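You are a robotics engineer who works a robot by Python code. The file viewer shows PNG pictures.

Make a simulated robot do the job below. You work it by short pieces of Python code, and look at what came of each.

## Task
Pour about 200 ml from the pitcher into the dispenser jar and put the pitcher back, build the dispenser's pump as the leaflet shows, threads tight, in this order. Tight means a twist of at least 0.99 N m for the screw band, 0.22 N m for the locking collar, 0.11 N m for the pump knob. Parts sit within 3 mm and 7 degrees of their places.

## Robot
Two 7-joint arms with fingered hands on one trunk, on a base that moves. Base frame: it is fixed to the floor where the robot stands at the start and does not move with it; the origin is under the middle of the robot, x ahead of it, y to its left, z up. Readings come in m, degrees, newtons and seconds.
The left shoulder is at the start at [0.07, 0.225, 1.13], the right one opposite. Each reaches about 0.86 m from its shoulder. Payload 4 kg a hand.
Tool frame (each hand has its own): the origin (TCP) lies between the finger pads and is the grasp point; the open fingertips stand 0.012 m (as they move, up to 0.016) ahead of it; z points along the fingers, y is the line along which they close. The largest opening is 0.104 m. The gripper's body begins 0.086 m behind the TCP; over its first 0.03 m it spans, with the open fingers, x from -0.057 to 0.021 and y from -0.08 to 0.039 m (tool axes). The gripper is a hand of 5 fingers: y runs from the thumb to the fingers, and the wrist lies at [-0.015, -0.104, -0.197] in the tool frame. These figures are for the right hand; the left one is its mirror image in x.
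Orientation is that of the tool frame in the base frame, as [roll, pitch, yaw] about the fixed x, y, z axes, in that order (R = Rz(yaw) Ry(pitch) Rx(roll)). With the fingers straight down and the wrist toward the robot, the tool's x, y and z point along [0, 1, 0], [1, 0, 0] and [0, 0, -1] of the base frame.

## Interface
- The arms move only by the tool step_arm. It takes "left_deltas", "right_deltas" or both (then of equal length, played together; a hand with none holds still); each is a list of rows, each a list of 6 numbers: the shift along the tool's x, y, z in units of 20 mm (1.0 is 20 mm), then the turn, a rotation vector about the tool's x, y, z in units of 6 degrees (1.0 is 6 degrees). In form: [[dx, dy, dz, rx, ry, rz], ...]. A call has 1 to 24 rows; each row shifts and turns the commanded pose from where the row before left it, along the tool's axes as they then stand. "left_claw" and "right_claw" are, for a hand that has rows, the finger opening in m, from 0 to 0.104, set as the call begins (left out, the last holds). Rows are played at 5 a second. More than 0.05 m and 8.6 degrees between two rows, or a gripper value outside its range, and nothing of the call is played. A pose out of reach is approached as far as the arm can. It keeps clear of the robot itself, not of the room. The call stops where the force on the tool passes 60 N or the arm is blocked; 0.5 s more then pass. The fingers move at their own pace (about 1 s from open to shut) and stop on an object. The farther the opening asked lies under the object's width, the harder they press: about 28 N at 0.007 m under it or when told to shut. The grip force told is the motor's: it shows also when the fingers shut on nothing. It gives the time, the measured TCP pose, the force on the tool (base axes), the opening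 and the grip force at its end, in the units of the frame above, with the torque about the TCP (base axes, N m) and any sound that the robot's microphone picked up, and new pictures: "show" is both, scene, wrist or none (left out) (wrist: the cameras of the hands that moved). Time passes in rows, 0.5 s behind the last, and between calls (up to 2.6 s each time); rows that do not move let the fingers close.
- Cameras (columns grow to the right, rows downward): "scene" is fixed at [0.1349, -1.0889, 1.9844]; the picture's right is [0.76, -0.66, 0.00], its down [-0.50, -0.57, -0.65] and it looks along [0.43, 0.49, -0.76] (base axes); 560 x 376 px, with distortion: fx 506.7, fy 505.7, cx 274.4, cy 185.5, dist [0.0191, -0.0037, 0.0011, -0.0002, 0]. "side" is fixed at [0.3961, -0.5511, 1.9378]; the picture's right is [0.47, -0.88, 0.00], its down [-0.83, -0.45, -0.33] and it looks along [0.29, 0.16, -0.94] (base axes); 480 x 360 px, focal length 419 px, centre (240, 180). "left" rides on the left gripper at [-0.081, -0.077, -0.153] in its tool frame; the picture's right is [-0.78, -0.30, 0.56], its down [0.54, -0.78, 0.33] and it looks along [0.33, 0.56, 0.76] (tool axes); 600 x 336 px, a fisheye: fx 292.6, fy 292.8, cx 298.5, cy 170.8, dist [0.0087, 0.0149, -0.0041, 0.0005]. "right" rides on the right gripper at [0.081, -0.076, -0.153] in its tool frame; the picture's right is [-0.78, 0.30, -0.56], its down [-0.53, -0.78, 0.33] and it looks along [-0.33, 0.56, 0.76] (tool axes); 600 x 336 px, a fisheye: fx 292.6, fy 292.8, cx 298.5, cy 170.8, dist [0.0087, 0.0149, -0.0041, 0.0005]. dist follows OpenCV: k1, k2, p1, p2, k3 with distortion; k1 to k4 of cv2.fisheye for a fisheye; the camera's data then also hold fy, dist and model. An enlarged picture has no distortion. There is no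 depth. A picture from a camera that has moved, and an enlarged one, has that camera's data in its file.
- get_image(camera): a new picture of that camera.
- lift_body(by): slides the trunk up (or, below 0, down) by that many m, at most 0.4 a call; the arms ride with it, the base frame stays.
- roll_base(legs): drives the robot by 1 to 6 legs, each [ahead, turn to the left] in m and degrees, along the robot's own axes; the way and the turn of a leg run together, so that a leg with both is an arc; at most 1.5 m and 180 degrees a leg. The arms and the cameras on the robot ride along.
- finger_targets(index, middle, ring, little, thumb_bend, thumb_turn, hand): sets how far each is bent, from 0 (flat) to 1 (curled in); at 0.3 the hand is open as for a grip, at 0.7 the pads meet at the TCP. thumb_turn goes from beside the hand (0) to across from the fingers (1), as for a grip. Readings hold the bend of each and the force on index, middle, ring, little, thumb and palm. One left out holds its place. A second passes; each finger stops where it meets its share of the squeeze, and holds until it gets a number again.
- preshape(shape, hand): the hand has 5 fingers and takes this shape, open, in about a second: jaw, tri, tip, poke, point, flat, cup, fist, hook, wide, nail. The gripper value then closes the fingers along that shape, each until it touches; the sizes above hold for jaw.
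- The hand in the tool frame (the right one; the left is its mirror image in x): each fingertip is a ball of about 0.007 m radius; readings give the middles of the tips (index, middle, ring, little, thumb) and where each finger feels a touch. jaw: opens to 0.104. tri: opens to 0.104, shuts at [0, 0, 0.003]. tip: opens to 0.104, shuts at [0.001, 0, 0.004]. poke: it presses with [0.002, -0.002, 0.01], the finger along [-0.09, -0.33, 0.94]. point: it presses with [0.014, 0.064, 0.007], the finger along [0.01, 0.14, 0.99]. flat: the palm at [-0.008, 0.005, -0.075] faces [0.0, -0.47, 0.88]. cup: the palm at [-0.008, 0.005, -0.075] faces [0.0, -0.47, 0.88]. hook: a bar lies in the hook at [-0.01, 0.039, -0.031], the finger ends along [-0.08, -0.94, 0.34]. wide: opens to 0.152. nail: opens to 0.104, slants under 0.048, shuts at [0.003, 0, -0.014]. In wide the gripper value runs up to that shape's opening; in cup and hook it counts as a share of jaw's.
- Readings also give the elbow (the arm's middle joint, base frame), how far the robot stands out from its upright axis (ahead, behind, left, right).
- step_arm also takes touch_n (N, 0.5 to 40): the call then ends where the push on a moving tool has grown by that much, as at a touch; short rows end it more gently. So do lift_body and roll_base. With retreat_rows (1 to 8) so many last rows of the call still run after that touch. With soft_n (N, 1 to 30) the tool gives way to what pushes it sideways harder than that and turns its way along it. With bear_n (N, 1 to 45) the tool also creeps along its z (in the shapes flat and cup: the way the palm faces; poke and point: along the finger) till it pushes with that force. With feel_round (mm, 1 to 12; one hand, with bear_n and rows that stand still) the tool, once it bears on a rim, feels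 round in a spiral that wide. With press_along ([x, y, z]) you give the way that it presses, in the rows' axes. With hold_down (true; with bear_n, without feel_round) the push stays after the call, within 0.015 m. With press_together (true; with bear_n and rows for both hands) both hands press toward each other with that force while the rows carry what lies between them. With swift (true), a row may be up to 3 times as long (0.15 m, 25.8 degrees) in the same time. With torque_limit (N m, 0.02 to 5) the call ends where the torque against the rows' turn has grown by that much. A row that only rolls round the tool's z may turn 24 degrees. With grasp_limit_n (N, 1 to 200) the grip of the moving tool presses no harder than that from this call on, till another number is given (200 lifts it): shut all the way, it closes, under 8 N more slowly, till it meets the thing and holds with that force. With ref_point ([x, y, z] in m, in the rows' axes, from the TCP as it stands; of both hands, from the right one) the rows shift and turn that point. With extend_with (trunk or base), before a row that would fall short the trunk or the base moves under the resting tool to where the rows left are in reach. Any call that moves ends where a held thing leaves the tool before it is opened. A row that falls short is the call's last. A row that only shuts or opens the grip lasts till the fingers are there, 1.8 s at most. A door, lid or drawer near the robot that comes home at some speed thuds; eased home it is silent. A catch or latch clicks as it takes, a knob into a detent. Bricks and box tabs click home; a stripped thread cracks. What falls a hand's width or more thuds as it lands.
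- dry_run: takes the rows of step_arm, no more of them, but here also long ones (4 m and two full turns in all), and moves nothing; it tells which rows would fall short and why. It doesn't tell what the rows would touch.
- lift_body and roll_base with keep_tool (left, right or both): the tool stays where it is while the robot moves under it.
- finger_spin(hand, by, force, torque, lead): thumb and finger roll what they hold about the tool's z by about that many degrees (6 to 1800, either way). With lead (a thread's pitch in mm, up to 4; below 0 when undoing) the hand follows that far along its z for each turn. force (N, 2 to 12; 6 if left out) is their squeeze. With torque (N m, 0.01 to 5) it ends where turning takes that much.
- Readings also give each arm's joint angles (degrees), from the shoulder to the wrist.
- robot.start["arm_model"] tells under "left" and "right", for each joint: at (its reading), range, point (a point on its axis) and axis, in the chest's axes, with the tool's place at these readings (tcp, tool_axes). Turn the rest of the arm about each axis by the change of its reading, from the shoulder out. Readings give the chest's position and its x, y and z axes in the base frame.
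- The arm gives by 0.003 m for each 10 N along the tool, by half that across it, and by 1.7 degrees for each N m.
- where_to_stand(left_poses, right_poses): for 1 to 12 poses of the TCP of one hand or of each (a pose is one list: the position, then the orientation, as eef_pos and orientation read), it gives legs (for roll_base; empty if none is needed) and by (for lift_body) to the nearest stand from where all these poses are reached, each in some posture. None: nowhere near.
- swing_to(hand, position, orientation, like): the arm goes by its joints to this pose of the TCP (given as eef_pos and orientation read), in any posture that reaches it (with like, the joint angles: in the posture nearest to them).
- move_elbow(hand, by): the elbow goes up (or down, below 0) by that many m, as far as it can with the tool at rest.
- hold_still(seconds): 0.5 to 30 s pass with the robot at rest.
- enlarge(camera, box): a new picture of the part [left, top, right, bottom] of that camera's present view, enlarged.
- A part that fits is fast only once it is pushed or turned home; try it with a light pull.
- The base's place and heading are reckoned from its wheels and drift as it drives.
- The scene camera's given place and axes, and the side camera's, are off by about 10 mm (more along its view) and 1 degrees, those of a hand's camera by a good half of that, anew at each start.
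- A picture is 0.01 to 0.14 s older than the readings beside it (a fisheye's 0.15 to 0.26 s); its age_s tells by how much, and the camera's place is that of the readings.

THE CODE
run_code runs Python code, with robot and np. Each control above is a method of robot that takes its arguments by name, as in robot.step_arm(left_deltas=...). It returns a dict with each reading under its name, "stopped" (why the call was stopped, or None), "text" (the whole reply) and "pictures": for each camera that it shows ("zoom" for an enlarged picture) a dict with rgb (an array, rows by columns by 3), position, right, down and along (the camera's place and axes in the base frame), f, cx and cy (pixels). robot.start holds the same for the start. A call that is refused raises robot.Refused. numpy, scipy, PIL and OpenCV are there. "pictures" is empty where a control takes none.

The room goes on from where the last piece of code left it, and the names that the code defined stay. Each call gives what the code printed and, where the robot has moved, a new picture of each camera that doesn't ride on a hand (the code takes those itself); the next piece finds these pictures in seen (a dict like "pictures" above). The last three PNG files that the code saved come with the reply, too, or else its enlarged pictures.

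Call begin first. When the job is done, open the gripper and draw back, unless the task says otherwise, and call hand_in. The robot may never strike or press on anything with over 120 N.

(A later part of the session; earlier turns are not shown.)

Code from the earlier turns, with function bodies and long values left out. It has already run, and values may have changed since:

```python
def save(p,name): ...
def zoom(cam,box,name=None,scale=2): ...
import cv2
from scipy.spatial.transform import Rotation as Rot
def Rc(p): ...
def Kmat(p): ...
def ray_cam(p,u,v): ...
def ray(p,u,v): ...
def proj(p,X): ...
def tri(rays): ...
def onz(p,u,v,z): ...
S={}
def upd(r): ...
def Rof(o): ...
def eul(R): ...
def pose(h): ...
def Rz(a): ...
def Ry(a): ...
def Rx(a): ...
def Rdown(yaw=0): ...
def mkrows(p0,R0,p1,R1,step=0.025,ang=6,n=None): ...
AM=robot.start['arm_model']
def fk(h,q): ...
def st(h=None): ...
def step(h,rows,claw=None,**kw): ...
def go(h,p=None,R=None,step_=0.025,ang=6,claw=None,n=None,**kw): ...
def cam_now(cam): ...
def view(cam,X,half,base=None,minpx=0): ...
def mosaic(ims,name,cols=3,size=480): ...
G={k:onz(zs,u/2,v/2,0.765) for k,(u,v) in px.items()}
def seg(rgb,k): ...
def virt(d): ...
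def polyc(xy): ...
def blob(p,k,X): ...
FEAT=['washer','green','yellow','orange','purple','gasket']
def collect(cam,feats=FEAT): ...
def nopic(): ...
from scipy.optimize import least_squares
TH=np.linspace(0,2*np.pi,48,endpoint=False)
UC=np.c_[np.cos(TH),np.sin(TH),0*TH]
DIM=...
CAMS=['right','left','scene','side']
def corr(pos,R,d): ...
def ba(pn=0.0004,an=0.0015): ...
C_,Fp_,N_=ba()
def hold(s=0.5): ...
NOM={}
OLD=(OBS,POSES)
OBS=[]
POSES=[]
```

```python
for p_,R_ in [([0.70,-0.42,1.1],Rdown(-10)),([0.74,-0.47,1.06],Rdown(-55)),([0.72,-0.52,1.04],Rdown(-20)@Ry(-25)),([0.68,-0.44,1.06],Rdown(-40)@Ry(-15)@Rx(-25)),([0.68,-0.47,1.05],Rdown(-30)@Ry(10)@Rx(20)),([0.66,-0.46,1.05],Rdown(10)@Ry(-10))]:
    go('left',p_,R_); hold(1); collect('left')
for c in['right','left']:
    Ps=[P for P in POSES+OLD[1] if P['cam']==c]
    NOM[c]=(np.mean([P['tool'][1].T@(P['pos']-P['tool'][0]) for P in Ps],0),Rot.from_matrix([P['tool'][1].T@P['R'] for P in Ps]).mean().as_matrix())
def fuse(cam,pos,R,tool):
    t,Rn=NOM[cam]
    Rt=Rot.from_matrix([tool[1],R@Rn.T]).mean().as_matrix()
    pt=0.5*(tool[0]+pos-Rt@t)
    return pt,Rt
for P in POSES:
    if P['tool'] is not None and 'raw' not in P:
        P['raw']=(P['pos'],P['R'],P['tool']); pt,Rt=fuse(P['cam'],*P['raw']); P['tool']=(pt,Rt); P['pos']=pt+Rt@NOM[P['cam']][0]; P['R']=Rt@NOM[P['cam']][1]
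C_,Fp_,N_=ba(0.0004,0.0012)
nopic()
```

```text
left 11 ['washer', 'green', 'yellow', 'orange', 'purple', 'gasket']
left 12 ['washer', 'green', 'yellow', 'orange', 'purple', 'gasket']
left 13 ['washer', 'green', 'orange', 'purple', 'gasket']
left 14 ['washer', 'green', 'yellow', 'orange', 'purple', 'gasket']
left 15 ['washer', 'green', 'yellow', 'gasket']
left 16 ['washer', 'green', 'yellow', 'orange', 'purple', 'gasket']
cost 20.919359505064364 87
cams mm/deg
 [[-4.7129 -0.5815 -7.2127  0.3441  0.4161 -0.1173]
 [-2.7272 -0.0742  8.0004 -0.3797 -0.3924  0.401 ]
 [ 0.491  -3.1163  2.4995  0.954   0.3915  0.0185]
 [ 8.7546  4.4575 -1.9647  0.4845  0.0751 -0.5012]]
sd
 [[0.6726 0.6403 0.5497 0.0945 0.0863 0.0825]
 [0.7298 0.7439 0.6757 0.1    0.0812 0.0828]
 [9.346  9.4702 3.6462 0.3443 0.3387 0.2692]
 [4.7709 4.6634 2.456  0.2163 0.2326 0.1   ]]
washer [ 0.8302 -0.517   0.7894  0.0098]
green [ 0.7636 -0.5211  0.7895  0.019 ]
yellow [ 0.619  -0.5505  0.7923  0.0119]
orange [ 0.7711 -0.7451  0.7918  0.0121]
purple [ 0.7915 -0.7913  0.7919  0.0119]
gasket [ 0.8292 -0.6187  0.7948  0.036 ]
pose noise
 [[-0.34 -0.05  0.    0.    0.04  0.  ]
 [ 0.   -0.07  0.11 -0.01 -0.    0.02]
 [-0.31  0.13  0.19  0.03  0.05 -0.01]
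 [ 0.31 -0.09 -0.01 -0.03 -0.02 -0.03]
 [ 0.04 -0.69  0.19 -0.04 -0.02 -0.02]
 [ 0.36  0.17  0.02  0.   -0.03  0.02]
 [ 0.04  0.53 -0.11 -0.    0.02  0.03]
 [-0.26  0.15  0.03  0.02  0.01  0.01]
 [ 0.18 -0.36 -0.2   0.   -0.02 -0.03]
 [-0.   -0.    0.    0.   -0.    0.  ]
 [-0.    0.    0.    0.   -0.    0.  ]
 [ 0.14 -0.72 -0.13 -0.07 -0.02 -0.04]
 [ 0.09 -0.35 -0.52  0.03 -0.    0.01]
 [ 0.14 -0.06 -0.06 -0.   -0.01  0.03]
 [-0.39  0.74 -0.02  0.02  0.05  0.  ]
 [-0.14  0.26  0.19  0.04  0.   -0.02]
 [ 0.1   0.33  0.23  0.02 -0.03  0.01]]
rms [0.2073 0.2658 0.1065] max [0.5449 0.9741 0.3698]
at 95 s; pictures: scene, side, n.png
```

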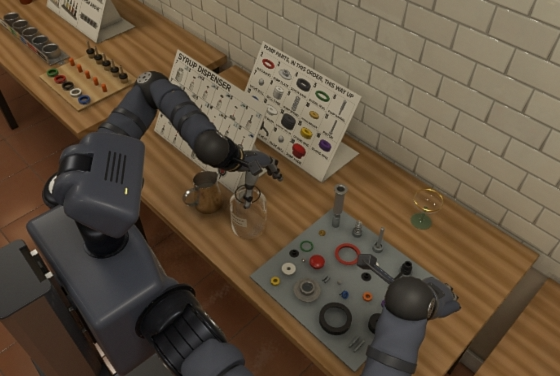

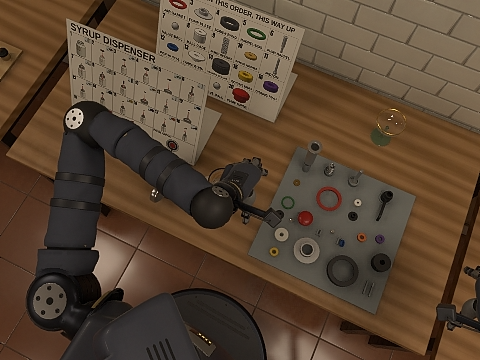

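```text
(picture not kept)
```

```python
for k,f in zip(FEAT,Fp_): G[k]=f[:3].copy()
POSES.append(OLD[1][6]); OBS+= [dict(o,i=len(POSES)-1) for o in OLD[0] if o['i']==6]
import io,contextlib
with contextlib.redirect_stdout(io.StringIO()): C_,Fp_,N_=ba(0.0004,0.0012)
print(C_*[1e3,1e3,1e3,57.3,57.3,57.3])
CAL={c:C_[i].copy() for i,c in enumerate(CAMS)}
def cal(p,cam):
    q=dict(p);pos,R=np.array(p['position'],float),Rc(p);q['cam']=cam
    if cam in NOM:
        pt,Rt=fuse(cam,pos,R,pose(cam));q['tool']=(pt,Rt);pos=pt+Rt@NOM[cam][0];R=Rt@NOM[cam][1]
    pos,R=corr(pos,R,CAL[cam]);q['position']=pos;q['right'],q['down'],q['along']=R.T
    return q
def full(cam): return cal(cam_now(cam),cam)
def upright(p,X,half,size=600,up=(0,0,1.)):
    d=np.asarray(X,float)-p['position'];dist=np.linalg.norm(d);d/=dist;up=np.array(up,float)
    if abs(d@up)>0.985: up=np.array([1.,0,0])
    r=np.cross(d,up);r/=np.linalg.norm(r);dn=np.cross(d,r);f=size/2*dist/half;c=(size-1)/2
    q=dict(position=p['position'],right=r,down=dn,along=d,f=f,cx=c,cy=c,cam=p.get('cam'),tool=p.get('tool'))
    H=Kmat(p)@Rc(p).T@Rc(q)@np.linalg.inv(Kmat(q))
    q['rgb']=cv2.warpPerspective(p['rgb'],H,(size,size),flags=cv2.INTER_CUBIC|cv2.WARP_INVERSE_MAP); return q
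def snap(cam,X,half,size=600,b=None,up=(0,0,1.)):
    b=b if b is not None else full(cam)
    p=view(cam,X,half*1.3,b)
    if p is None: return None
    return upright(cal(p,cam),X,half,size,up)
def circ(c,r,n=72,R=None):
    t=np.linspace(0,2*np.pi,n,endpoint=False);U=np.c_[np.cos(t),np.sin(t),0*t]*r
    if R is not None: U=U@R.T
    return U+np.asarray(c)
def draw(p,curves=(),pts=(),gain=1.5,dots=True):
    im=np.ascontiguousarray((255*np.clip(p['rgb']/255.*gain,0,1)**0.85).astype(np.uint8));cols=[(0,255,0),(0,255,255),(255,0,255),(255,255,0),(255,128,0),(128,128,255)]
    for i,cv in enumerate(curves):
        for u,v in proj(p,cv):
            if abs(u)<5e3 and abs(v)<5e3: cv2.circle(im,(int(round(u*8)),int(round(v*8))),8,cols[i%6],-1,cv2.LINE_AA,3)
    for i,X in enumerate(pts):
        u,v=proj(p,X)[0]
        if abs(u)<5e3 and abs(v)<5e3: cv2.drawMarker(im,(int(round(u)),int(round(v))),cols[i%6],cv2.MARKER_CROSS,14,1)
    return im
go('left',[0.66,-0.25,1.12],Rdown(0));hold(1)
JA=np.array([0.688,-0.355,0.89]);PI=np.array([0.645,-0.205,0.86])
J=[snap(c,JA,0.1) for c in['left','scene','side']];Pp=[snap(c,PI,0.1) for c in['left','scene','side']]
mosaic([draw(p) for p in J+Pp],'a.png',3,600)
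```

```text
[[-4.7114 -0.573  -7.2394  0.3432  0.4197 -0.116 ]
 [-2.805   0.0082  7.9701 -0.3677 -0.3847  0.4   ]
 [ 5.9987  1.5882  4.1403  1.1358  0.1909  0.0577]
 [ 8.4815  4.7156 -2.0324  0.4975  0.0881 -0.4995]]
at 99 s; pictures: scene, side, a.png
```

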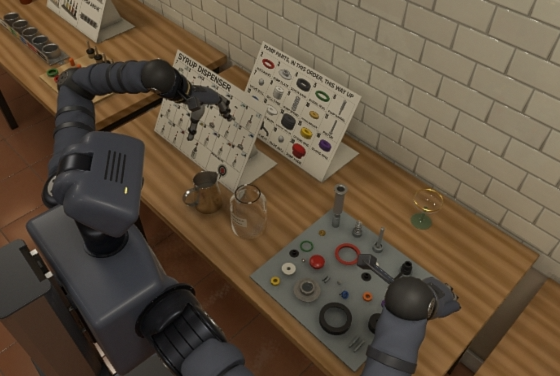

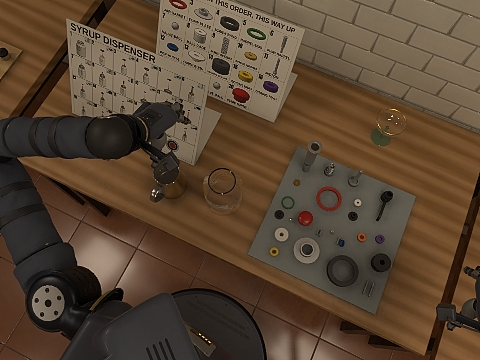

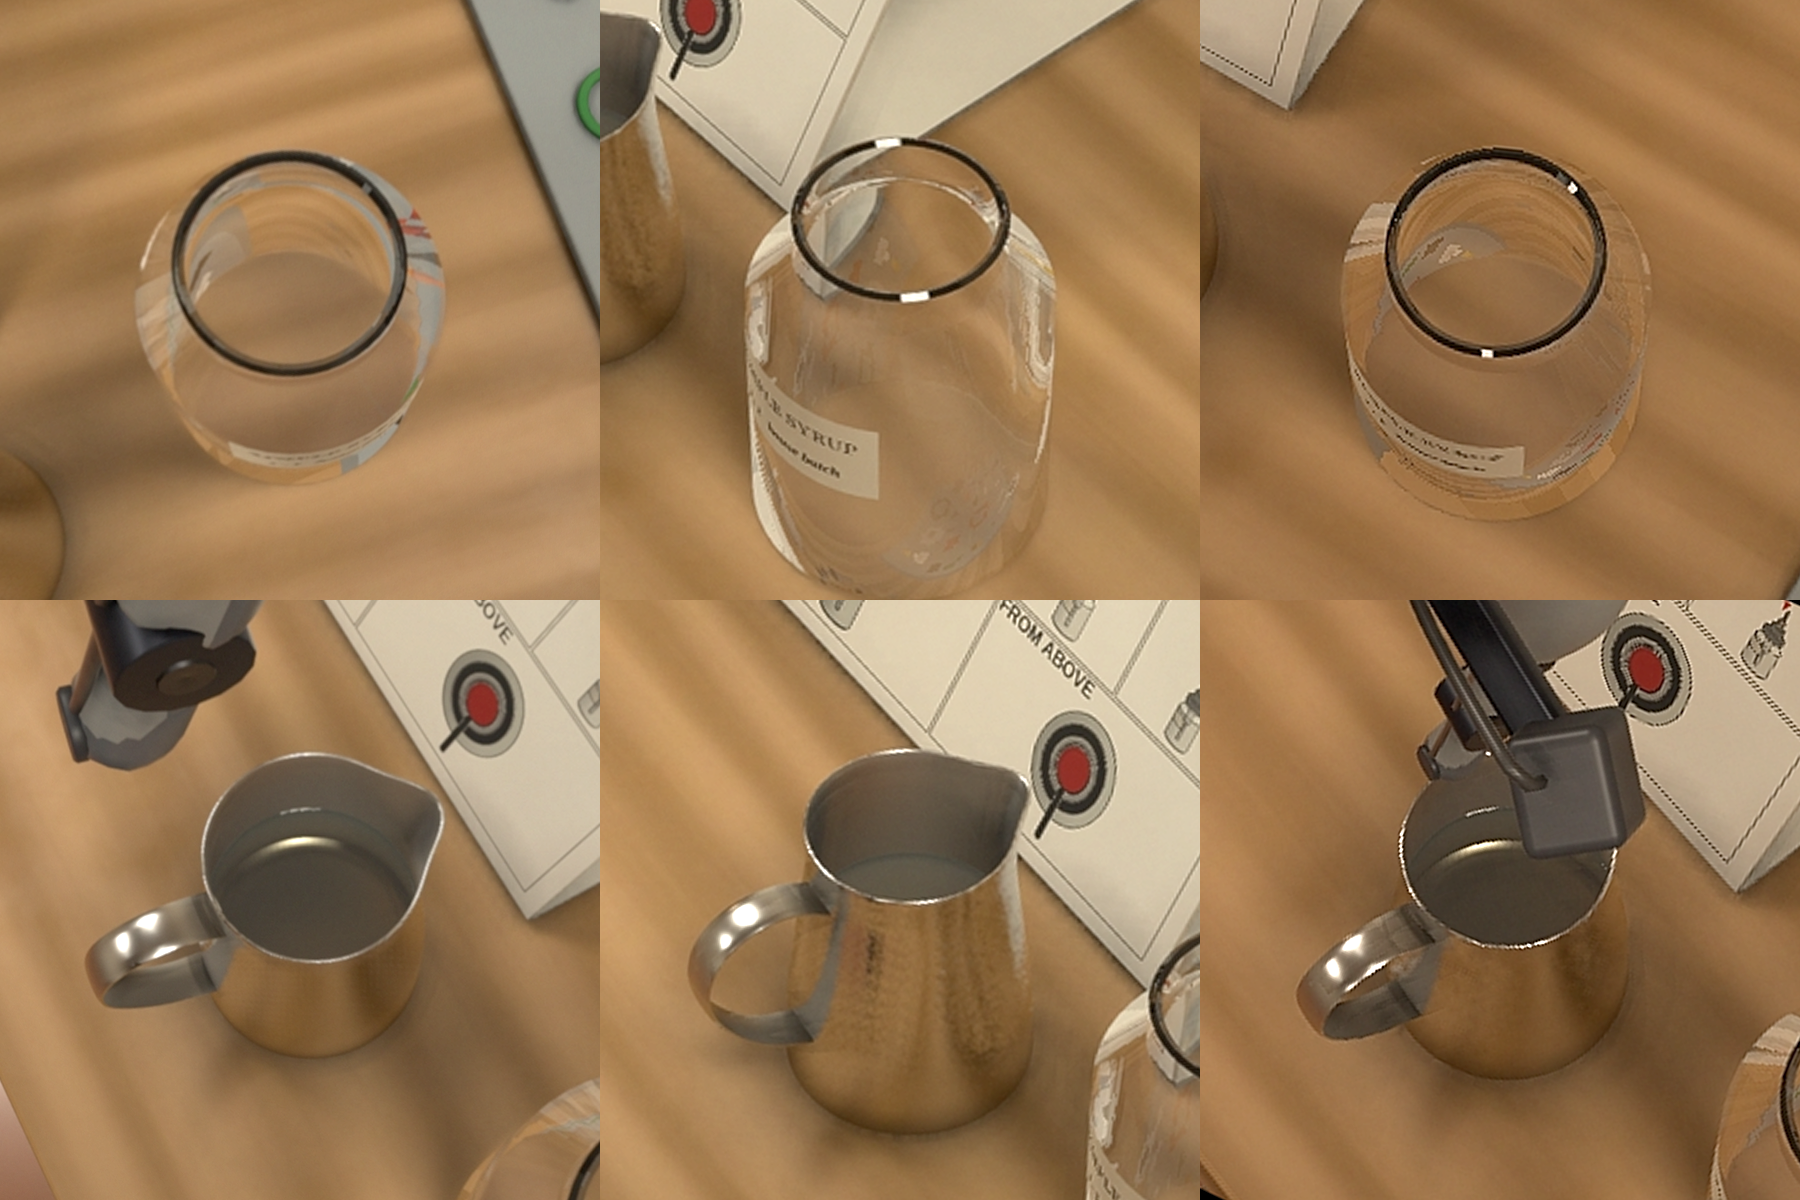

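```python
from scipy.ndimage import map_coordinates
def fit_pts(obs,x0,fix={}):
    # obs: list of (pic,[(u,v),..]); circle x=[cx,cy,cz,r]
    free=[i for i in range(4) if i not in fix];x0=np.array(x0,float)
    for i,v in fix.items(): x0[i]=v
    rays=[(p['position'],np.array([ray(p,u,v)[1] for u,v in uv])) for p,uv in obs if len(uv)]
    def res(y):
        x=x0.copy();x[free]=y;out=[]
        for o,D in rays:
            Q=o+D*((x[2]-o[2])/D[:,2:]);e=Q[:,:2]-x[:2];rr=np.linalg.norm(e,axis=1);n=np.c_[e/rr[:,None],np.zeros(len(e))];tg=np.c_[-n[:,1],n[:,0],n[:,2]]
            m=np.cross(tg,D);m/=np.linalg.norm(m,axis=1)[:,None];out.append((rr-x[3])*np.abs((m*n).sum(1))*1e3)
        return np.concatenate(out)
    s=least_squares(res,x0[free],loss='cauchy',f_scale=0.2,x_scale=1e-3);x=x0.copy();x[free]=s.x
    return x,np.median(np.abs(s.fun))
def edges(p,x,w,pol=0,arc=None,n=90,thr=2.0):
    C=circ(x[:3],x[3],n);uv=proj(p,C);tg=np.roll(uv,-1,0)-np.roll(uv,1,0);N=np.c_[tg[:,1],-tg[:,0]];N/=np.linalg.norm(N,axis=1)[:,None]
    if ((uv-uv.mean(0))*N).sum()<0:N=-N
    wp=w*p['f']/np.linalg.norm(x[:3]-p['position']);s=np.arange(-wp-1,wp+1.01,0.5)
    im=cv2.GaussianBlur(p['rgb'].astype(np.float32),(0,0),1.0);im=np.sqrt(im+4)*12
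    U=uv[:,None,:]+N[:,None,:]*s[None,:,None];V=np.stack([map_coordinates(im[...,c],[U[...,1],U[...,0]],order=1,mode='nearest') for c in range(3)],-1)
    g=np.gradient(V,0.5,axis=1);m=np.linalg.norm(g,axis=-1)/1.73 if pol==0 else pol*g.mean(-1)
    az=np.arctan2(*(p['position']-x[:3])[1::-1]);rel=np.degrees(np.abs((np.linspace(0,2*np.pi,n,endpoint=False)-az+np.pi)%(2*np.pi)-np.pi));out=[]
    for i in range(n):
        if arc is not None and not(arc[0]<=rel[i]<=arc[1]): continue
        j=np.argmax(m[i]);
        if j<1 or j>len(s)-2 or m[i,j]<thr: continue
        a,b,c=m[i,j-1:j+2];q=uv[i]+N[i]*(s[j]+0.25*(a-c)/(a-2*b+c-1e-9))
        if 2<q[0]<im.shape[1]-3 and 2<q[1]<im.shape[0]-3: out.append(q)
    return out
def fit_circ(pics,x0,ws=(0.002,0.001,0.0006),pol=0,arc=None,fix={},thr=2.0):
    x=np.array(x0,float)
    for i,v in fix.items(): x[i]=v
    for w in ws:
        obs=[(p,edges(p,x,w,pol,arc,thr=thr)) for p in pics if p is not None];x,e=fit_pts(obs,x,fix)
    return x,round(e,3),[len(o[1]) for o in obs]
go('right',[0.68,-0.66,1.05],Rdown(30));go('right',[0.66,-0.55,1.0],Rdown(40)@Rx(-0)@Ry(20));hold(1)
b=full('right');J.append(snap('right',JA,0.1,b=b));Pp.append(snap('right',PI,0.1,b=b))
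x,e=fit_pts([(J[0],[(171,262),(408,262),(290,150),(290,378)]),(J[1],[(191,218),(410,218),(300,137),(300,303)]),(J[2],[(186,250),(407,250),(297,148),(297,358)])],[0.688,-0.355,0.93,0.035]);print(x,e)
jr=fit_circ(J,x,pol=1);print('jar rim out',jr);ji=fit_circ(J,jr[0]-[0,0,0,0.003],pol=-1);print('in',ji)
x,e=fit_pts([(Pp[0],[(202,260),(300,153),(310,362),(240,175),(390,330)]),(Pp[1],[(204,225),(300,149),(310,303),(380,280)]),(Pp[2],[(200,250),(305,347),(385,315),(220,190)])],[0.645,-0.2,0.89,0.035]);print('p rim',x,e);prim=x
x,e=fit_pts([(Pp[0],[(310,457),(230,420),(400,415)]),(Pp[1],[(310,535),(200,475),(420,480)]),(Pp[2],[(310,479),(225,435),(410,425)])],[0.645,-0.2,0.79,0.042],{0:prim[0],1:prim[1]});print('p base',x,e);pb=x
x,e=fit_pts([(Pp[0],[(310,209),(250,226),(390,235)]),(Pp[1],[(310,254),(250,272),(370,265)]),(Pp[2],[(290,210),(230,245)])],[0.645,-0.2,0.85,0.04],{0:prim[0],1:prim[1]});print('p level',x,e);pl=x
print('spout',tri([ray(Pp[0],441,205),ray(Pp[1],427,180)]))
mosaic([draw(J[3],[circ(jr[0][:3],jr[0][3])]),draw(Pp[3],[circ(x[:3],x[3]) for x in(prim,pb,pl)]),draw(Pp[1],[circ(x[:3],x[3]) for x in(prim,pb,pl)])],'a.png',3,600)
```

```text
[ 0.6904 -0.3524  0.9272  0.0359] 0.0793919468552031
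jar rim out (array([ 0.6906, -0.3518,  0.9268,  0.0357]), np.float64(0.189), [62, 70, 88, 31])
in (array([ 0.6901, -0.3525,  0.9269,  0.0329]), np.float64(0.243), [71, 73, 71, 55])
p rim [ 0.6497 -0.2021  0.8916  0.0344] 0.15342522452723995
p base [ 0.6497 -0.2021  0.787   0.0431] 1.2332239058842416
p level [ 0.6497 -0.2021  0.8401  0.0362] 0.8032117487760713
spout (array([ 0.6939, -0.2048,  0.8922]), array([0.0002, 0.0002]))
at 104 s; pictures: scene, side, a.png
```

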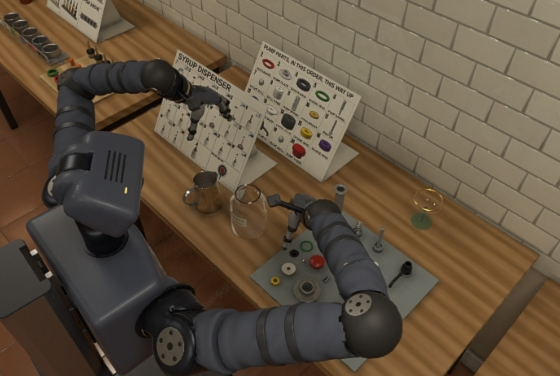

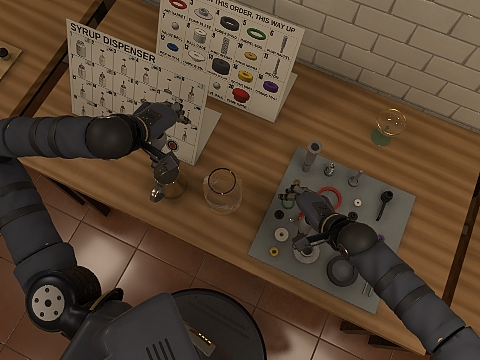

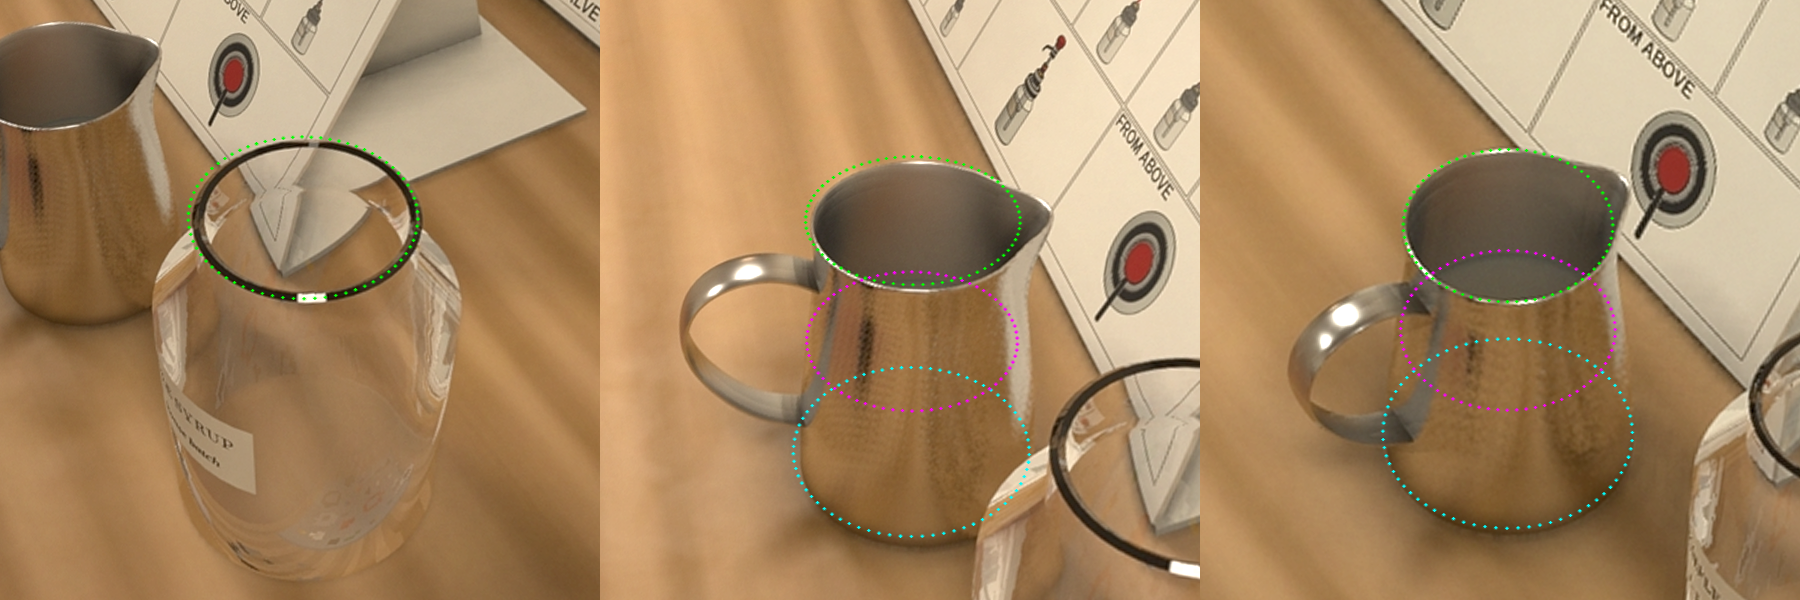

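```python
go('right',[0.66,-0.68,1.05],Rdown(20))
Z=[0]*6
def shape(h,s): return upd(robot.preshape(shape=s,hand=h))
def grip(h,w,n=2,**kw): return step(h,[Z]*n,w,**kw)
TIPS={};ims=[]
for s in['jaw','tri','tip','nail']:
    shape('right',s)
    for w in[0.104,0.09,0.07,0.05,0.04,0.03,0.02,0.01,0.0]:
        grip('right',w,4);T=np.array(S['right_fingertips']);TIPS[s,w]=T
        print(s,w,S['right_gripper_width'],(T*1000).round(1).tolist(),S['right_bend'])
        if w==0.02:
            hold(0.5);p,R=pose('right');ims.append(draw(snap('right',p+R@[0,0,-0.01],0.07,500),pts=p+T@R.T));ims.append(draw(snap('left',p+R@[0,0,-0.04],0.1,500),pts=p+T@R.T))
shape('right','jaw')
mosaic(ims[0::2]+ims[1::2],'a.png',4,450)
```

```text
jaw 0.104 0.1036 [[5.5, 58.1, 2.6], [-11.3, 59.2, 3.6], [-27.8, 59.2, 0.8], [-43.2, 56.8, -18.8], [0.4, -58.5, 1.6]] [0.3, 0.3, 0.3, 0.3, 0.3, 0.97]
jaw 0.09 0.0903 [[6.1, 52.0, 4.1], [-10.3, 51.2, 4.3], [-27.5, 52.7, 0.1], [-42.5, 52.4, -16.1], [0.0, -52.9, 2.8]] [0.36, 0.36, 0.35, 0.36, 0.35, 0.98]
jaw 0.07 0.0715 [[6.0, 42.8, 3.6], [-10.9, 42.2, 3.8], [-27.3, 43.4, -0.8], [-42.5, 44.0, -13.1], [-0.2, -42.9, 3.2]] [0.43, 0.43, 0.43, 0.43, 0.42, 0.99]
jaw 0.05 0.0495 [[5.8, 32.0, 3.9], [-11.8, 32.6, 3.7], [-26.6, 32.9, 0.4], [-41.9, 35.2, -12.4], [0.9, -32.3, 2.5]] [0.51, 0.51, 0.51, 0.51, 0.51, 1.0]
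jaw 0.04 0.0388 [[5.8, 26.8, 4.2], [-11.3, 27.2, 3.0], [-27.2, 26.7, 0.2], [-43.0, 29.3, -12.6], [0.7, -28.2, 3.4]] [0.55, 0.55, 0.55, 0.54, 0.56, 1.0]
jaw 0.03 0.0306 [[6.7, 21.8, 4.0], [-10.8, 21.3, 2.8], [-27.7, 21.6, -0.4], [-43.1, 24.7, -12.4], [0.4, -23.4, 2.9]] [0.59, 0.59, 0.59, 0.58, 0.59, 1.0]
jaw 0.02 0.0203 [[5.6, 16.9, 4.1], [-10.9, 16.6, 4.5], [-26.7, 17.9, -0.6], [-43.6, 20.2, -11.8], [0.4, -16.2, 3.2]] [0.63, 0.63, 0.62, 0.62, 0.63, 1.0]
Traceback (most recent call last):
  File "code21", line 13, in <module>
    hold(0.5);p,R=pose('right');ims.append(draw(snap('right',p+R@[0,0,-0.01],0.07,500),pts=p+T@R.T));ims.append(draw(snap('left',p+R@[0,0,-0.04],0.1,500),pts=p+T@R.T))
                                                                                                                ~~~~^^^^^^^^^^^^^^^^^^^^^^^^^^^^^^^^^^^^^^^^^^^^^^^^^^
  File "code19", line 32, in draw
    im=np.ascontiguousarray((255*np.clip(p['rgb']/255.*gain,0,1)**0.85).astype(np.uint8));cols=[(0,255,0),(0,255,255),(255,0,255),(255,255,0),(255,128,0),(128,128,255)]
                                         ~^^^^^^^
TypeError: 'NoneType' object is not subscriptable
at 116 s; pictures: scene, side, 346_zoom.png
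```

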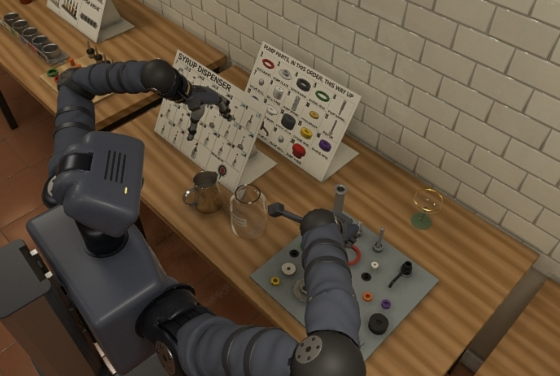

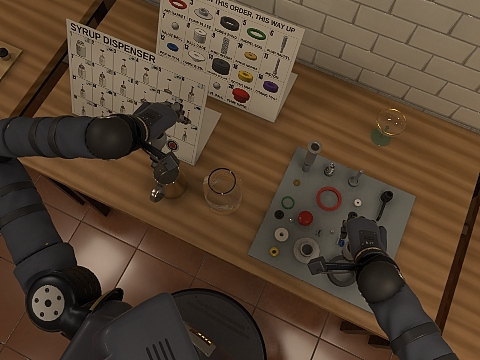

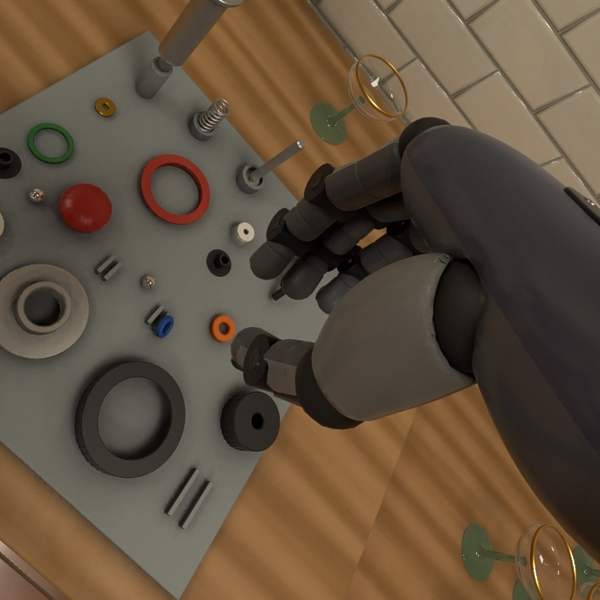

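```python
ims=[]
for s in['tri','tip','nail']:
    shape('right',s)
    for w in[0.104,0.085,0.07,0.05,0.04,0.03,0.02,0.01]:
        grip('right',w,4);T=np.array(S['right_fingertips']);TIPS[s,w]=T
        print(s,w,S['right_gripper_width'],(T*1000).round(1).tolist())
        if w==0.02:
            hold(0.5);p,R=pose('right');ims.append(draw(snap('right',p+R@[0,0,-0.01],0.06,500),pts=p+T@R.T,gain=2.2))
shape('right','jaw')
mosaic(ims,'a.png',3,500)
```

```text
tri 0.104 0.1018 [[9.0, 57.7, 2.6], [-9.2, 59.1, 3.5], [-25.7, -6.9, -54.9], [-35.4, -8.2, -62.2], [0.4, -59.7, 1.2]]
tri 0.085 0.0835 [[9.0, 48.8, 4.2], [-8.4, 49.5, 3.9], [-25.1, -6.4, -56.2], [-37.0, -7.7, -61.7], [0.1, -50.1, 3.3]]
tri 0.07 0.0693 [[9.0, 40.9, 3.9], [-8.6, 40.6, 4.2], [-24.2, -6.9, -55.2], [-35.3, -8.4, -62.0], [0.3, -42.4, 2.7]]
tri 0.05 0.0496 [[9.6, 31.5, 3.9], [-8.4, 31.6, 4.0], [-24.2, -6.9, -55.2], [-35.3, -8.4, -62.0], [0.0, -33.2, 2.6]]
tri 0.04 0.0393 [[9.0, 26.9, 3.9], [-8.9, 27.2, 3.4], [-24.2, -6.9, -55.2], [-36.8, -8.9, -61.6], [-1.3, -27.1, 2.9]]
tri 0.03 0.0297 [[8.2, 22.4, 4.0], [-9.2, 21.5, 4.1], [-24.2, -6.9, -55.2], [-35.8, -8.3, -62.5], [0.6, -23.6, 3.0]]
tri 0.02 0.0204 [[7.4, 16.1, 4.0], [-9.4, 16.8, 3.7], [-24.2, -6.9, -55.2], [-35.8, -8.3, -62.5], [0.5, -17.9, 2.5]]
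tri 0.01 0.0087 [[10.0, 11.2, 3.5], [-8.9, 12.4, 3.5], [-24.2, -6.9, -55.2], [-35.8, -8.3, -62.5], [-0.1, -12.3, 2.8]]
tip 0.104 0.0974 [[-0.3, 57.0, 3.1], [-8.9, -3.6, -46.7], [-24.2, -6.9, -55.2], [-35.8, -8.3, -62.5], [0.2, -59.3, 2.2]]
tip 0.085 0.0901 [[0.2, 45.8, 6.2], [-8.9, -3.6, -46.7], [-24.7, -7.1, -55.5], [-35.8, -8.3, -62.5], [0.2, -50.0, 2.7]]
tip 0.07 0.0708 [[0.5, 42.1, 4.3], [-8.9, -3.6, -46.7], [-24.8, -7.6, -54.5], [-36.8, -8.2, -61.7], [-0.1, -43.2, 3.0]]
tip 0.05 0.0485 [[-0.1, 32.1, 3.6], [-8.9, -3.6, -46.7], [-24.8, -7.6, -54.5], [-36.4, -8.1, -62.0], [-0.2, -33.3, 2.9]]
tip 0.04 0.0383 [[0.8, 26.3, 4.4], [-8.9, -3.6, -46.7], [-24.8, -7.6, -54.5], [-36.9, -7.9, -62.1], [-0.7, -28.2, 2.6]]
tip 0.03 0.0278 [[0.1, 21.9, 3.7], [-8.9, -3.6, -46.7], [-24.8, -7.6, -54.5], [-36.4, -8.3, -62.0], [-0.4, -23.3, 2.0]]
tip 0.02 0.0194 [[-0.1, 16.6, 3.9], [-8.9, -3.6, -46.7], [-24.8, -7.6, -54.5], [-36.4, -8.3, -62.0], [0.5, -18.2, 2.5]]
tip 0.01 0.0097 [[1.3, 11.2, 4.1], [-8.9, -3.6, -46.7], [-25.4, -7.1, -56.7], [-36.4, -8.3, -62.0], [0.2, -12.2, 3.9]]
nail 0.104 0.0921 [[0.2, 58.1, 1.6], [-8.9, -3.6, -46.7], [-25.4, -7.1, -56.7], [-36.4, -8.3, -62.0], [-0.3, -60.3, 3.1]]
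nail 0.085 0.085 [[0.4, 49.0, 4.2], [-9.8, -4.5, -48.6], [-24.8, -6.7, -54.4], [-36.4, -8.3, -62.0], [0.1, -51.8, 2.7]]
nail 0.07 0.0705 [[-0.6, 42.3, 2.9], [-8.9, -4.1, -46.6], [-24.8, -6.7, -54.4], [-36.8, -8.3, -62.3], [-1.5, -43.4, 2.4]]
nail 0.05 0.0503 [[1.3, 32.1, -13.2], [-8.9, -4.1, -46.6], [-25.5, -6.9, -55.8], [-35.5, -9.0, -61.9], [1.1, -32.1, -14.9]]
nail 0.04 0.0416 [[3.0, 27.3, -13.7], [-8.9, -4.1, -46.6], [-25.0, -6.9, -55.1], [-35.5, -9.0, -61.9], [2.6, -28.4, -14.6]]
nail 0.03 0.0309 [[2.2, 22.1, -14.3], [-8.9, -4.1, -46.6], [-25.0, -6.9, -55.1], [-35.5, -9.0, -61.9], [2.1, -22.5, -15.0]]
nail 0.02 0.019 [[3.4, 16.9, -13.1], [-8.9, -4.1, -46.6], [-24.9, -7.3, -57.0], [-35.5, -9.0, -61.9], [3.0, -17.6, -15.5]]
nail 0.01 0.01 [[2.9, 11.7, -14.4], [-8.2, -4.0, -47.9], [-24.9, -7.3, -57.0], [-36.1, -7.8, -62.2], [2.6, -12.9, -15.4]]
at 158 s; pictures: scene, side, a.png
```

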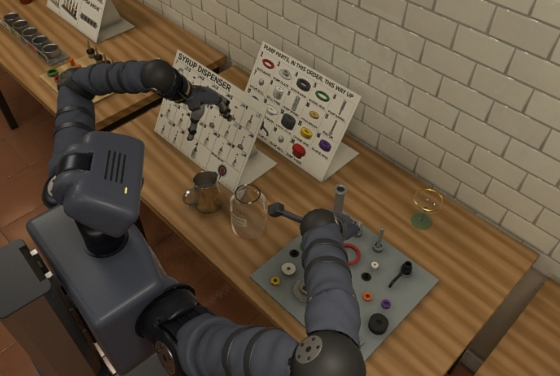

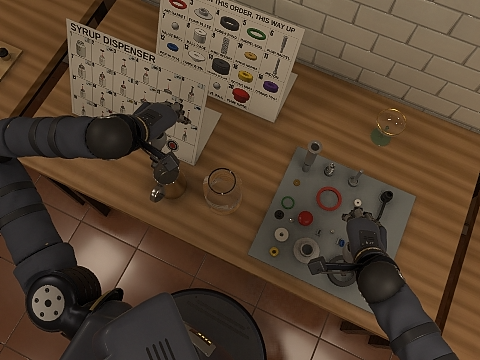

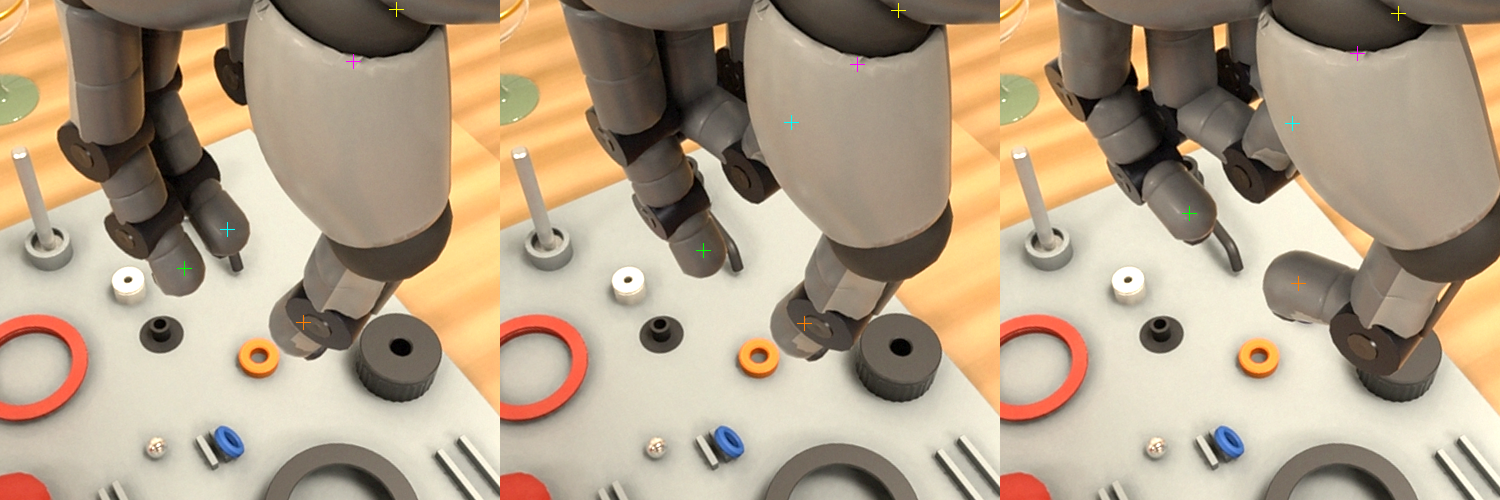

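```python
ZT=0.786
def chest(): return np.array(S['chest position'],float)
def ik(h,p,R,q0,ch=None,wq=0.002):
    ch=chest() if ch is None else ch;rg=np.array(AM[h]['range']);q0=np.clip(np.array(q0,float),rg[:,0]+1,rg[:,1]-1)
    def res(q):
        a,B,_=fk(h,q);m=np.maximum(0,15-np.minimum(q-rg[:,0],rg[:,1]-q))
        return np.r_[(a+ch-p)*1000,Rot.from_matrix(B.T@R).as_rotvec()*300,(q-q0)*wq,m*0.03]
    s=least_squares(res,q0,bounds=(rg[:,0],rg[:,1]),max_nfev=60);return s.x,np.linalg.norm(s.fun[:6])
th=np.radians(56);zt=np.array([np.cos(th),0,-np.sin(th)]);RT=np.stack([np.cross([0,1,0],zt),[0,1,0],zt],1);PT=np.array([0.005,0,0.058]);LIP=np.array([0.044,0,0.106])
P0c=np.array([0.6500,-0.2021,ZT]);psi0=-3.5;JC=np.array([0.6905,-0.352,0.927])
def toolfrom(base,Rp): return base+Rp@PT,Rp@RT
def pourpose(psi,phi,a,d):
    Rp=Rz(psi)@Ry(phi);L=JC+Rz(psi)@[-a,0,d];return toolfrom(L-Rp@LIP,Rp)
for dz in[0,0.12]:
  for psi in[-90,-60]:
    q=S['left_joint angles'];print('dz',dz,'psi',psi)
    for nm,(p,R) in[('grasp',toolfrom(P0c,Rz(psi0))),('lift',toolfrom(P0c+[0,0,0.1],Rz(psi0))),('yaw',toolfrom(P0c+[0,0,0.1],Rz(psi)))]+[(f,pourpose(psi,f,0.012,0.025)) for f in(30,50,70,90)]:
        q,e=ik('left',p,R,q,chest()+[0,0,dz]);print('  ',nm,p,q.round(0),round(e,1),(fk('left',q)[2][3]+chest()+[0,0,dz]).round(2))
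gx,gy,gz=np.meshgrid(np.arange(-0.045,0.045,0.001)+.0005,np.arange(-0.045,0.045,0.001)+.0005,np.arange(0.002,0.106,0.001)+.0005)
ins=np.hypot(gx,gy)<0.042+(0.0336-0.042)*gz/0.105;VX=np.c_[gx[ins],gy[ins],gz[ins]]
def vol(phi): n=np.array([-np.sin(np.radians(phi)),0,np.cos(np.radians(phi))]);return ((VX-LIP)@n<0).sum()/1000
print([(f,vol(f)) for f in range(45,96,5)],[(h,(VX[:,2]<h).sum()/1000) for h in(0.048,0.05,0.052,0.054)])
for s in(2,2,2,10,10,10): hold(s);print(s,S['left_wrist_force'],S['left_moment'])
print(S['text'][:600]);nopic()
```

```text
dz 0 psi -90
   grasp [ 0.655  -0.2024  0.844 ] [  61.   56.  -91.  137.   23. -115.  172.] 8.3 [0.47 0.01 1.04]
   lift [ 0.655  -0.2024  0.944 ] [  90.   60.  -98.  143.   47. -115.  172.] 18.1 [0.47 0.02 1.13]
   yaw [ 0.65   -0.2071  0.944 ] [  94.   95. -101.  130.   87.  -37.   46.] 0.0 [0.28 0.08 1.13]
   30 [ 0.6905 -0.2822  0.9299] [  98.   62. -101.  132.   55.  -71.   79.] 0.0 [0.46 0.03 1.15]
   50 [ 0.6905 -0.2782  0.951 ] [ 106.   48. -105.  131.   57.  -90.   79.] 0.0 [ 0.52 -0.02  1.19]
   70 [ 0.6905 -0.2816  0.9722] [ 116.   31. -116.  127.   63. -100.   80.] 0.0 [ 0.56 -0.1   1.25]
   90 [ 0.6905 -0.292   0.991 ] [ 127.    9. -130.  120.   74. -100.   81.] 0.0 [ 0.56 -0.21  1.32]
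dz 0 psi -60
   grasp [ 0.655  -0.2024  0.844 ] [  61.   56.  -91.  137.   23. -115.  172.] 8.3 [0.47 0.01 1.04]
   lift [ 0.655  -0.2024  0.944 ] [  90.   60.  -98.  143.   47. -115.  172.] 18.1 [0.47 0.02 1.13]
   yaw [ 0.6525 -0.2064  0.944 ] [ 125.   94. -132.  144.   43.  -56.  107.] 2.0 [0.29 0.08 1.12]
   30 [ 0.6556 -0.2916  0.9299] [ 109.   48. -112.  138.   59.  -91.  122.] 0.0 [ 0.52 -0.02  1.2 ]
   50 [ 0.6536 -0.2881  0.951 ] [ 116.   34. -115.  128.   76. -100.  114.] 0.0 [ 0.55 -0.08  1.25]
   70 [ 0.6553 -0.291   0.9722] [ 126.   16. -126.  116.   92. -100.  104.] 0.0 [ 0.56 -0.18  1.31]
   90 [ 0.6605 -0.3     0.991 ] [ 128.   -2. -136.  104.  102. -103.   90.] 0.0 [ 0.56 -0.27  1.32]
dz 0.12 psi -90
   grasp [ 0.655  -0.2024  0.844 ] [  14.   44.  -55.  122.  -11. -106.  151.] 0.0 [ 0.36 -0.04  1.01]
   lift [ 0.655  -0.2024  0.944 ] [  -0.   19.  -22.  135.  -31. -110.  108.] 0.0 [ 0.31 -0.15  0.94]
   yaw [ 0.65   -0.2071  0.944 ] [-15.  46.  11. 123.  67. -60.  26.] 0.0 [ 0.25 -0.01  1.03]
   30 [ 0.6905 -0.2822  0.9299] [ 16.  37. -26. 127.  23. -88.  42.] 0.0 [ 0.38 -0.06  1.  ]
   50 [ 0.6905 -0.2782  0.951 ] [  43.   43.  -59.  127.   20. -102.   55.] 0.0 [ 0.47 -0.04  1.07]
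   70 [ 0.6905 -0.2816  0.9722] [  89.   33. -111.  123.   40. -106.   80.] 0.0 [ 0.58 -0.09  1.24]
   90 [ 0.6905 -0.292   0.991 ] [ 107.    6. -135.  115.   62. -103.   91.] 0.0 [ 0.61 -0.23  1.34]
dz 0.12 psi -60
   grasp [ 0.655  -0.2024  0.844 ] [  14.   44.  -55.  122.  -11. -106.  151.] 0.0 [ 0.36 -0.04  1.01]
   lift [ 0.655  -0.2024  0.944 ] [  -0.   19.  -22.  135.  -31. -110.  108.] 0.0 [ 0.31 -0.15  0.94]
   yaw [ 0.6525 -0.2064  0.944 ] [-20.  53.   1. 136.  25. -58.  82.] 0.0 [0.24 0.01 1.06]
   30 [ 0.6556 -0.2916  0.9299] [  31.   41.  -53.  132.   13. -108.   88.] 0.0 [ 0.43 -0.05  1.04]
   50 [ 0.6536 -0.2881  0.951 ] [  94.   33. -116.  124.   56. -101.  120.] 0.0 [ 0.58 -0.09  1.26]
   70 [ 0.6553 -0.291   0.9722] [ 106.   14. -129.  113.   77. -100.  114.] 0.0 [ 0.61 -0.19  1.33]
   90 [ 0.6605 -0.3     0.991 ] [ 108.   -2. -137.   98.   91. -104.  100.] 0.0 [ 0.61 -0.28  1.34]
[(45, np.float64(289.262)), (50, np.float64(246.864)), (55, np.float64(198.678)), (60, np.float64(152.204)), (65, np.float64(110.012)), (70, np.float64(73.338)), (75, np.float64(42.678)), (80, np.float64(18.764)), (85, np.float64(3.612)), (90, np.float64(0.0)), (95, np.float64(0.0))] [(0.048, np.float64(231.352)), (0.05, np.float64(240.456)), (0.052, np.float64(249.496)), (0.054, np.float64(258.48))]
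2 [-1.0, -0.5, 0.1] [-0.03, 0.0, -0.01]
2 [0.4, -0.2, 0.0] [0.01, -0.02, -0.01]
2 [-0.2, 1.1, 1.1] [0.0, 0.0, 0.06]
10 [-0.3, 0.0, -1.1] [0.0, 0.01, 0.02]
10 [-0.2, 0.4, -0.2] [-0.02, 0.0, 0.05]
10 [-0.1, 0.3, 1.1] [-0.02, -0.01, 0.01]
clock: 198.3
left_eef_pos: [0.6594, -0.2511, 1.1189]
left_orientation: [179.8, -0.3, 90.2]
left_wrist_force: [-0.1, 0.3, 1.1]
left_mean force: [0.04, -0.02, 0.02]
left_moment: [-0.02, -0.01, 0.01]
left_gripper_width: 0.1038
left_grasp_force: 0.0
left_shape: jaw
left_bend: [0.3, 0.3, 0.3, 0.3, 0.3, 0.97]
left_finger forces: [0.0, 0.1, 0.0, 0.0, 0.0, 0.0]
left_fingertips: [[-0.006, 0.0583, 0.0035], [0.011, 0.059, 0.004], [0.0279, 0.061, 0.0], [0.043, 0.0573, -0.0197], [0.0018, -0.0589, 0.002]]
left_joint angles: [107.1, 61.6, -68.7, 126.8, 84.3, -98.8, 63.2]
left_elbow: [0.4586, 0.0283, 1.1895]
at 199 s; pictures: scene, side, n.png
```

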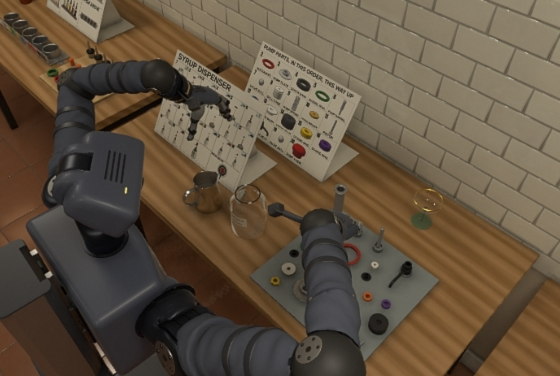

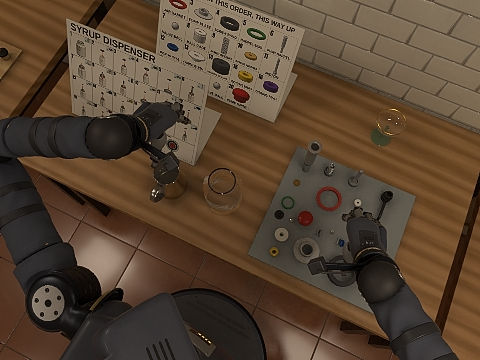

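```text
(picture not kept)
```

```python
def setgrasp(theta,gy_,h=0.062,fw=0.005):
    global RT,PT
    t=np.radians(theta);zt=np.array([np.cos(t),0,-np.sin(t)]);RT=Rz(gy_)@np.stack([np.cross([0,1,0],zt),[0,1,0],zt],1);PT=Rz(gy_)@np.array([fw,0,h])
def margin(h,q): rg=np.array(AM[h]['range']);return np.minimum(q-rg[:,0],rg[:,1]-q).min()
def seq(psi): return [toolfrom(P0c+[0,0,0.1],Rz(psi0)),toolfrom(P0c,Rz(psi0)),toolfrom(P0c+[0,0,0.1],Rz(psi0)),toolfrom(P0c+[0,0,0.1],Rz(psi))]+[pourpose(psi,f,0.012,0.025) for f in(40,60,80)]
def dry(h,poses,dz=0):
    p0,R0=pose(h);rows=[]
    for p,R in poses:
        p=np.array(p)-[0,0,dz];rows+=mkrows(p0,R0,p,R,n=1);p0,R0=p,R
    return robot.dry_run(**{h+'_deltas':rows})['text']
for theta,g in[(60,-20),(75,-35),(85,-45)]:
  setgrasp(theta,g)
  for dz in[0.1,0.2]:
    for psi in[-90,-120]:
        q=S['left_joint angles'];out=[]
        for p,R in seq(psi):
            q,e=ik('left',p,R,q,chest()+[0,0,dz]);out.append((int(margin('left',q)),int(e)))
        print(theta,g,dz,psi,out,'|',dry('left',seq(psi),dz)[:230].replace('\n',' '))
nopic()
```

```text
60 -20 0.1 -90 [(2, 0), (14, 0), (2, 0), (27, 0), (22, 0), (14, 0), (14, 0)] | left hand would fall short: row 1, 2 (row 1: joint 4 at its end (1 is at the shoulder); short by 0.143 m and 37.0 degrees; another posture of the arm reaches the last pose; with extend_with the robot looks for a place from which t
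60 -20 0.1 -120 [(2, 0), (14, 0), (2, 0), (29, 0), (0, 47), (0, 109), (0, 166)] | left hand would fall short: row 1, 2 (row 1: joint 4 at its end (1 is at the shoulder); short by 0.143 m and 37.0 degrees; another posture of the arm reaches the last pose; with extend_with the robot looks for a place from which t
60 -20 0.2 -90 [(14, 0), (18, 0), (14, 0), (14, 0), (0, 138), (0, 202), (0, 209)] | left hand would fall short: row 1 (row 1: joint 4 at its end (1 is at the shoulder); short by 0.218 m and 42.0 degrees; another posture of the arm reaches the last pose; with extend_with the robot looks for a place from which the 
60 -20 0.2 -120 [(14, 0), (18, 0), (14, 0), (39, 0), (10, 0), (0, 0), (0, 62)] | left hand would fall short: row 1 (row 1: joint 4 at its end (1 is at the shoulder); short by 0.218 m and 42.0 degrees; another posture of the arm reaches the last pose; with extend_with the robot looks for a place from which the 
75 -35 0.1 -90 [(5, 0), (15, 0), (5, 0), (25, 0), (25, 0), (14, 0), (14, 0)] | every row is in reach left fingertips at the last pose, as now bent (base frame): [[0.731, -0.296, 0.846], [0.741, -0.289, 0.858], [0.752, -0.286, 0.871], [0.761, -0.297, 0.891], [0.639, -0.283, 0.917]]
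75 -35 0.1 -120 [(5, 0), (15, 0), (5, 0), (38, 0), (30, 0), (22, 0), (14, 0)] | every row is in reach left fingertips at the last pose, as now bent (base frame): [[0.754, -0.324, 0.847], [0.766, -0.323, 0.858], [0.777, -0.326, 0.871], [0.779, -0.34, 0.891], [0.681, -0.266, 0.917]]
75 -35 0.2 -90 [(15, 0), (30, 0), (15, 0), (33, 0), (32, 0), (14, 0), (14, 0)] | every row is in reach left fingertips at the last pose, as now bent (base frame): [[0.731, -0.297, 0.746], [0.741, -0.289, 0.758], [0.752, -0.286, 0.771], [0.761, -0.297, 0.791], [0.639, -0.283, 0.817]]
75 -35 0.2 -120 [(15, 0), (30, 0), (15, 0), (16, 0), (10, 0), (0, 0), (0, 42)] | every row is in reach left fingertips at the last pose, as now bent (base frame): [[0.754, -0.325, 0.747], [0.766, -0.323, 0.758], [0.777, -0.326, 0.771], [0.779, -0.34, 0.791], [0.681, -0.267, 0.817]]
85 -45 0.1 -90 [(7, 0), (17, 0), (7, 0), (22, 0), (25, 0), (14, 0), (14, 0)] | every row is in reach left fingertips at the last pose, as now bent (base frame): [[0.723, -0.296, 0.84], [0.736, -0.292, 0.851], [0.749, -0.292, 0.862], [0.758, -0.307, 0.879], [0.645, -0.281, 0.926]]
85 -45 0.1 -120 [(7, 0), (17, 0), (7, 0), (34, 0), (28, 0), (20, 0), (14, 0)] | every row is in reach left fingertips at the last pose, as now bent (base frame): [[0.747, -0.321, 0.84], [0.76, -0.323, 0.851], [0.771, -0.33, 0.862], [0.772, -0.348, 0.879], [0.687, -0.268, 0.926]]
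85 -45 0.2 -90 [(17, 0), (31, 0), (17, 0), (30, 0), (32, 0), (16, 0), (14, 0)] | every row is in reach left fingertips at the last pose, as now bent (base frame): [[0.723, -0.297, 0.74], [0.736, -0.292, 0.751], [0.749, -0.293, 0.762], [0.758, -0.308, 0.779], [0.645, -0.282, 0.826]]
85 -45 0.2 -120 [(17, 0), (31, 0), (17, 0), (36, 0), (35, 0), (30, 0), (18, 0)] | every row is in reach left fingertips at the last pose, as now bent (base frame): [[0.747, -0.321, 0.74], [0.76, -0.324, 0.751], [0.771, -0.33, 0.762], [0.772, -0.348, 0.779], [0.687, -0.269, 0.826]]
at 218 s; pictures: scene, side, n.png
```

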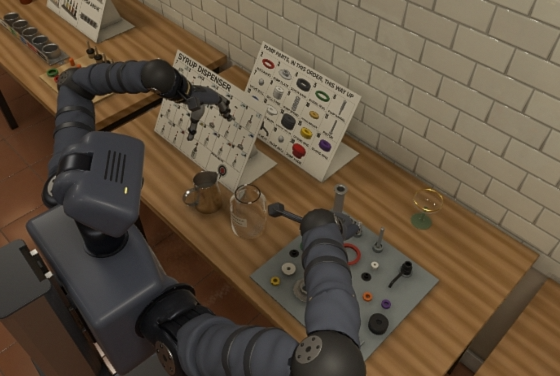

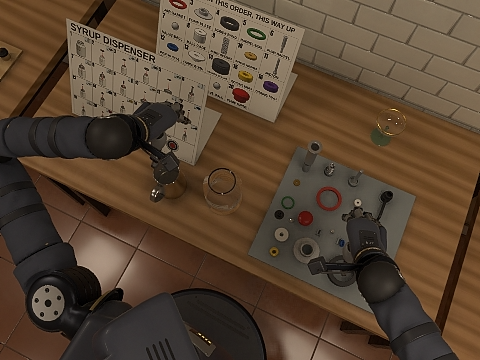

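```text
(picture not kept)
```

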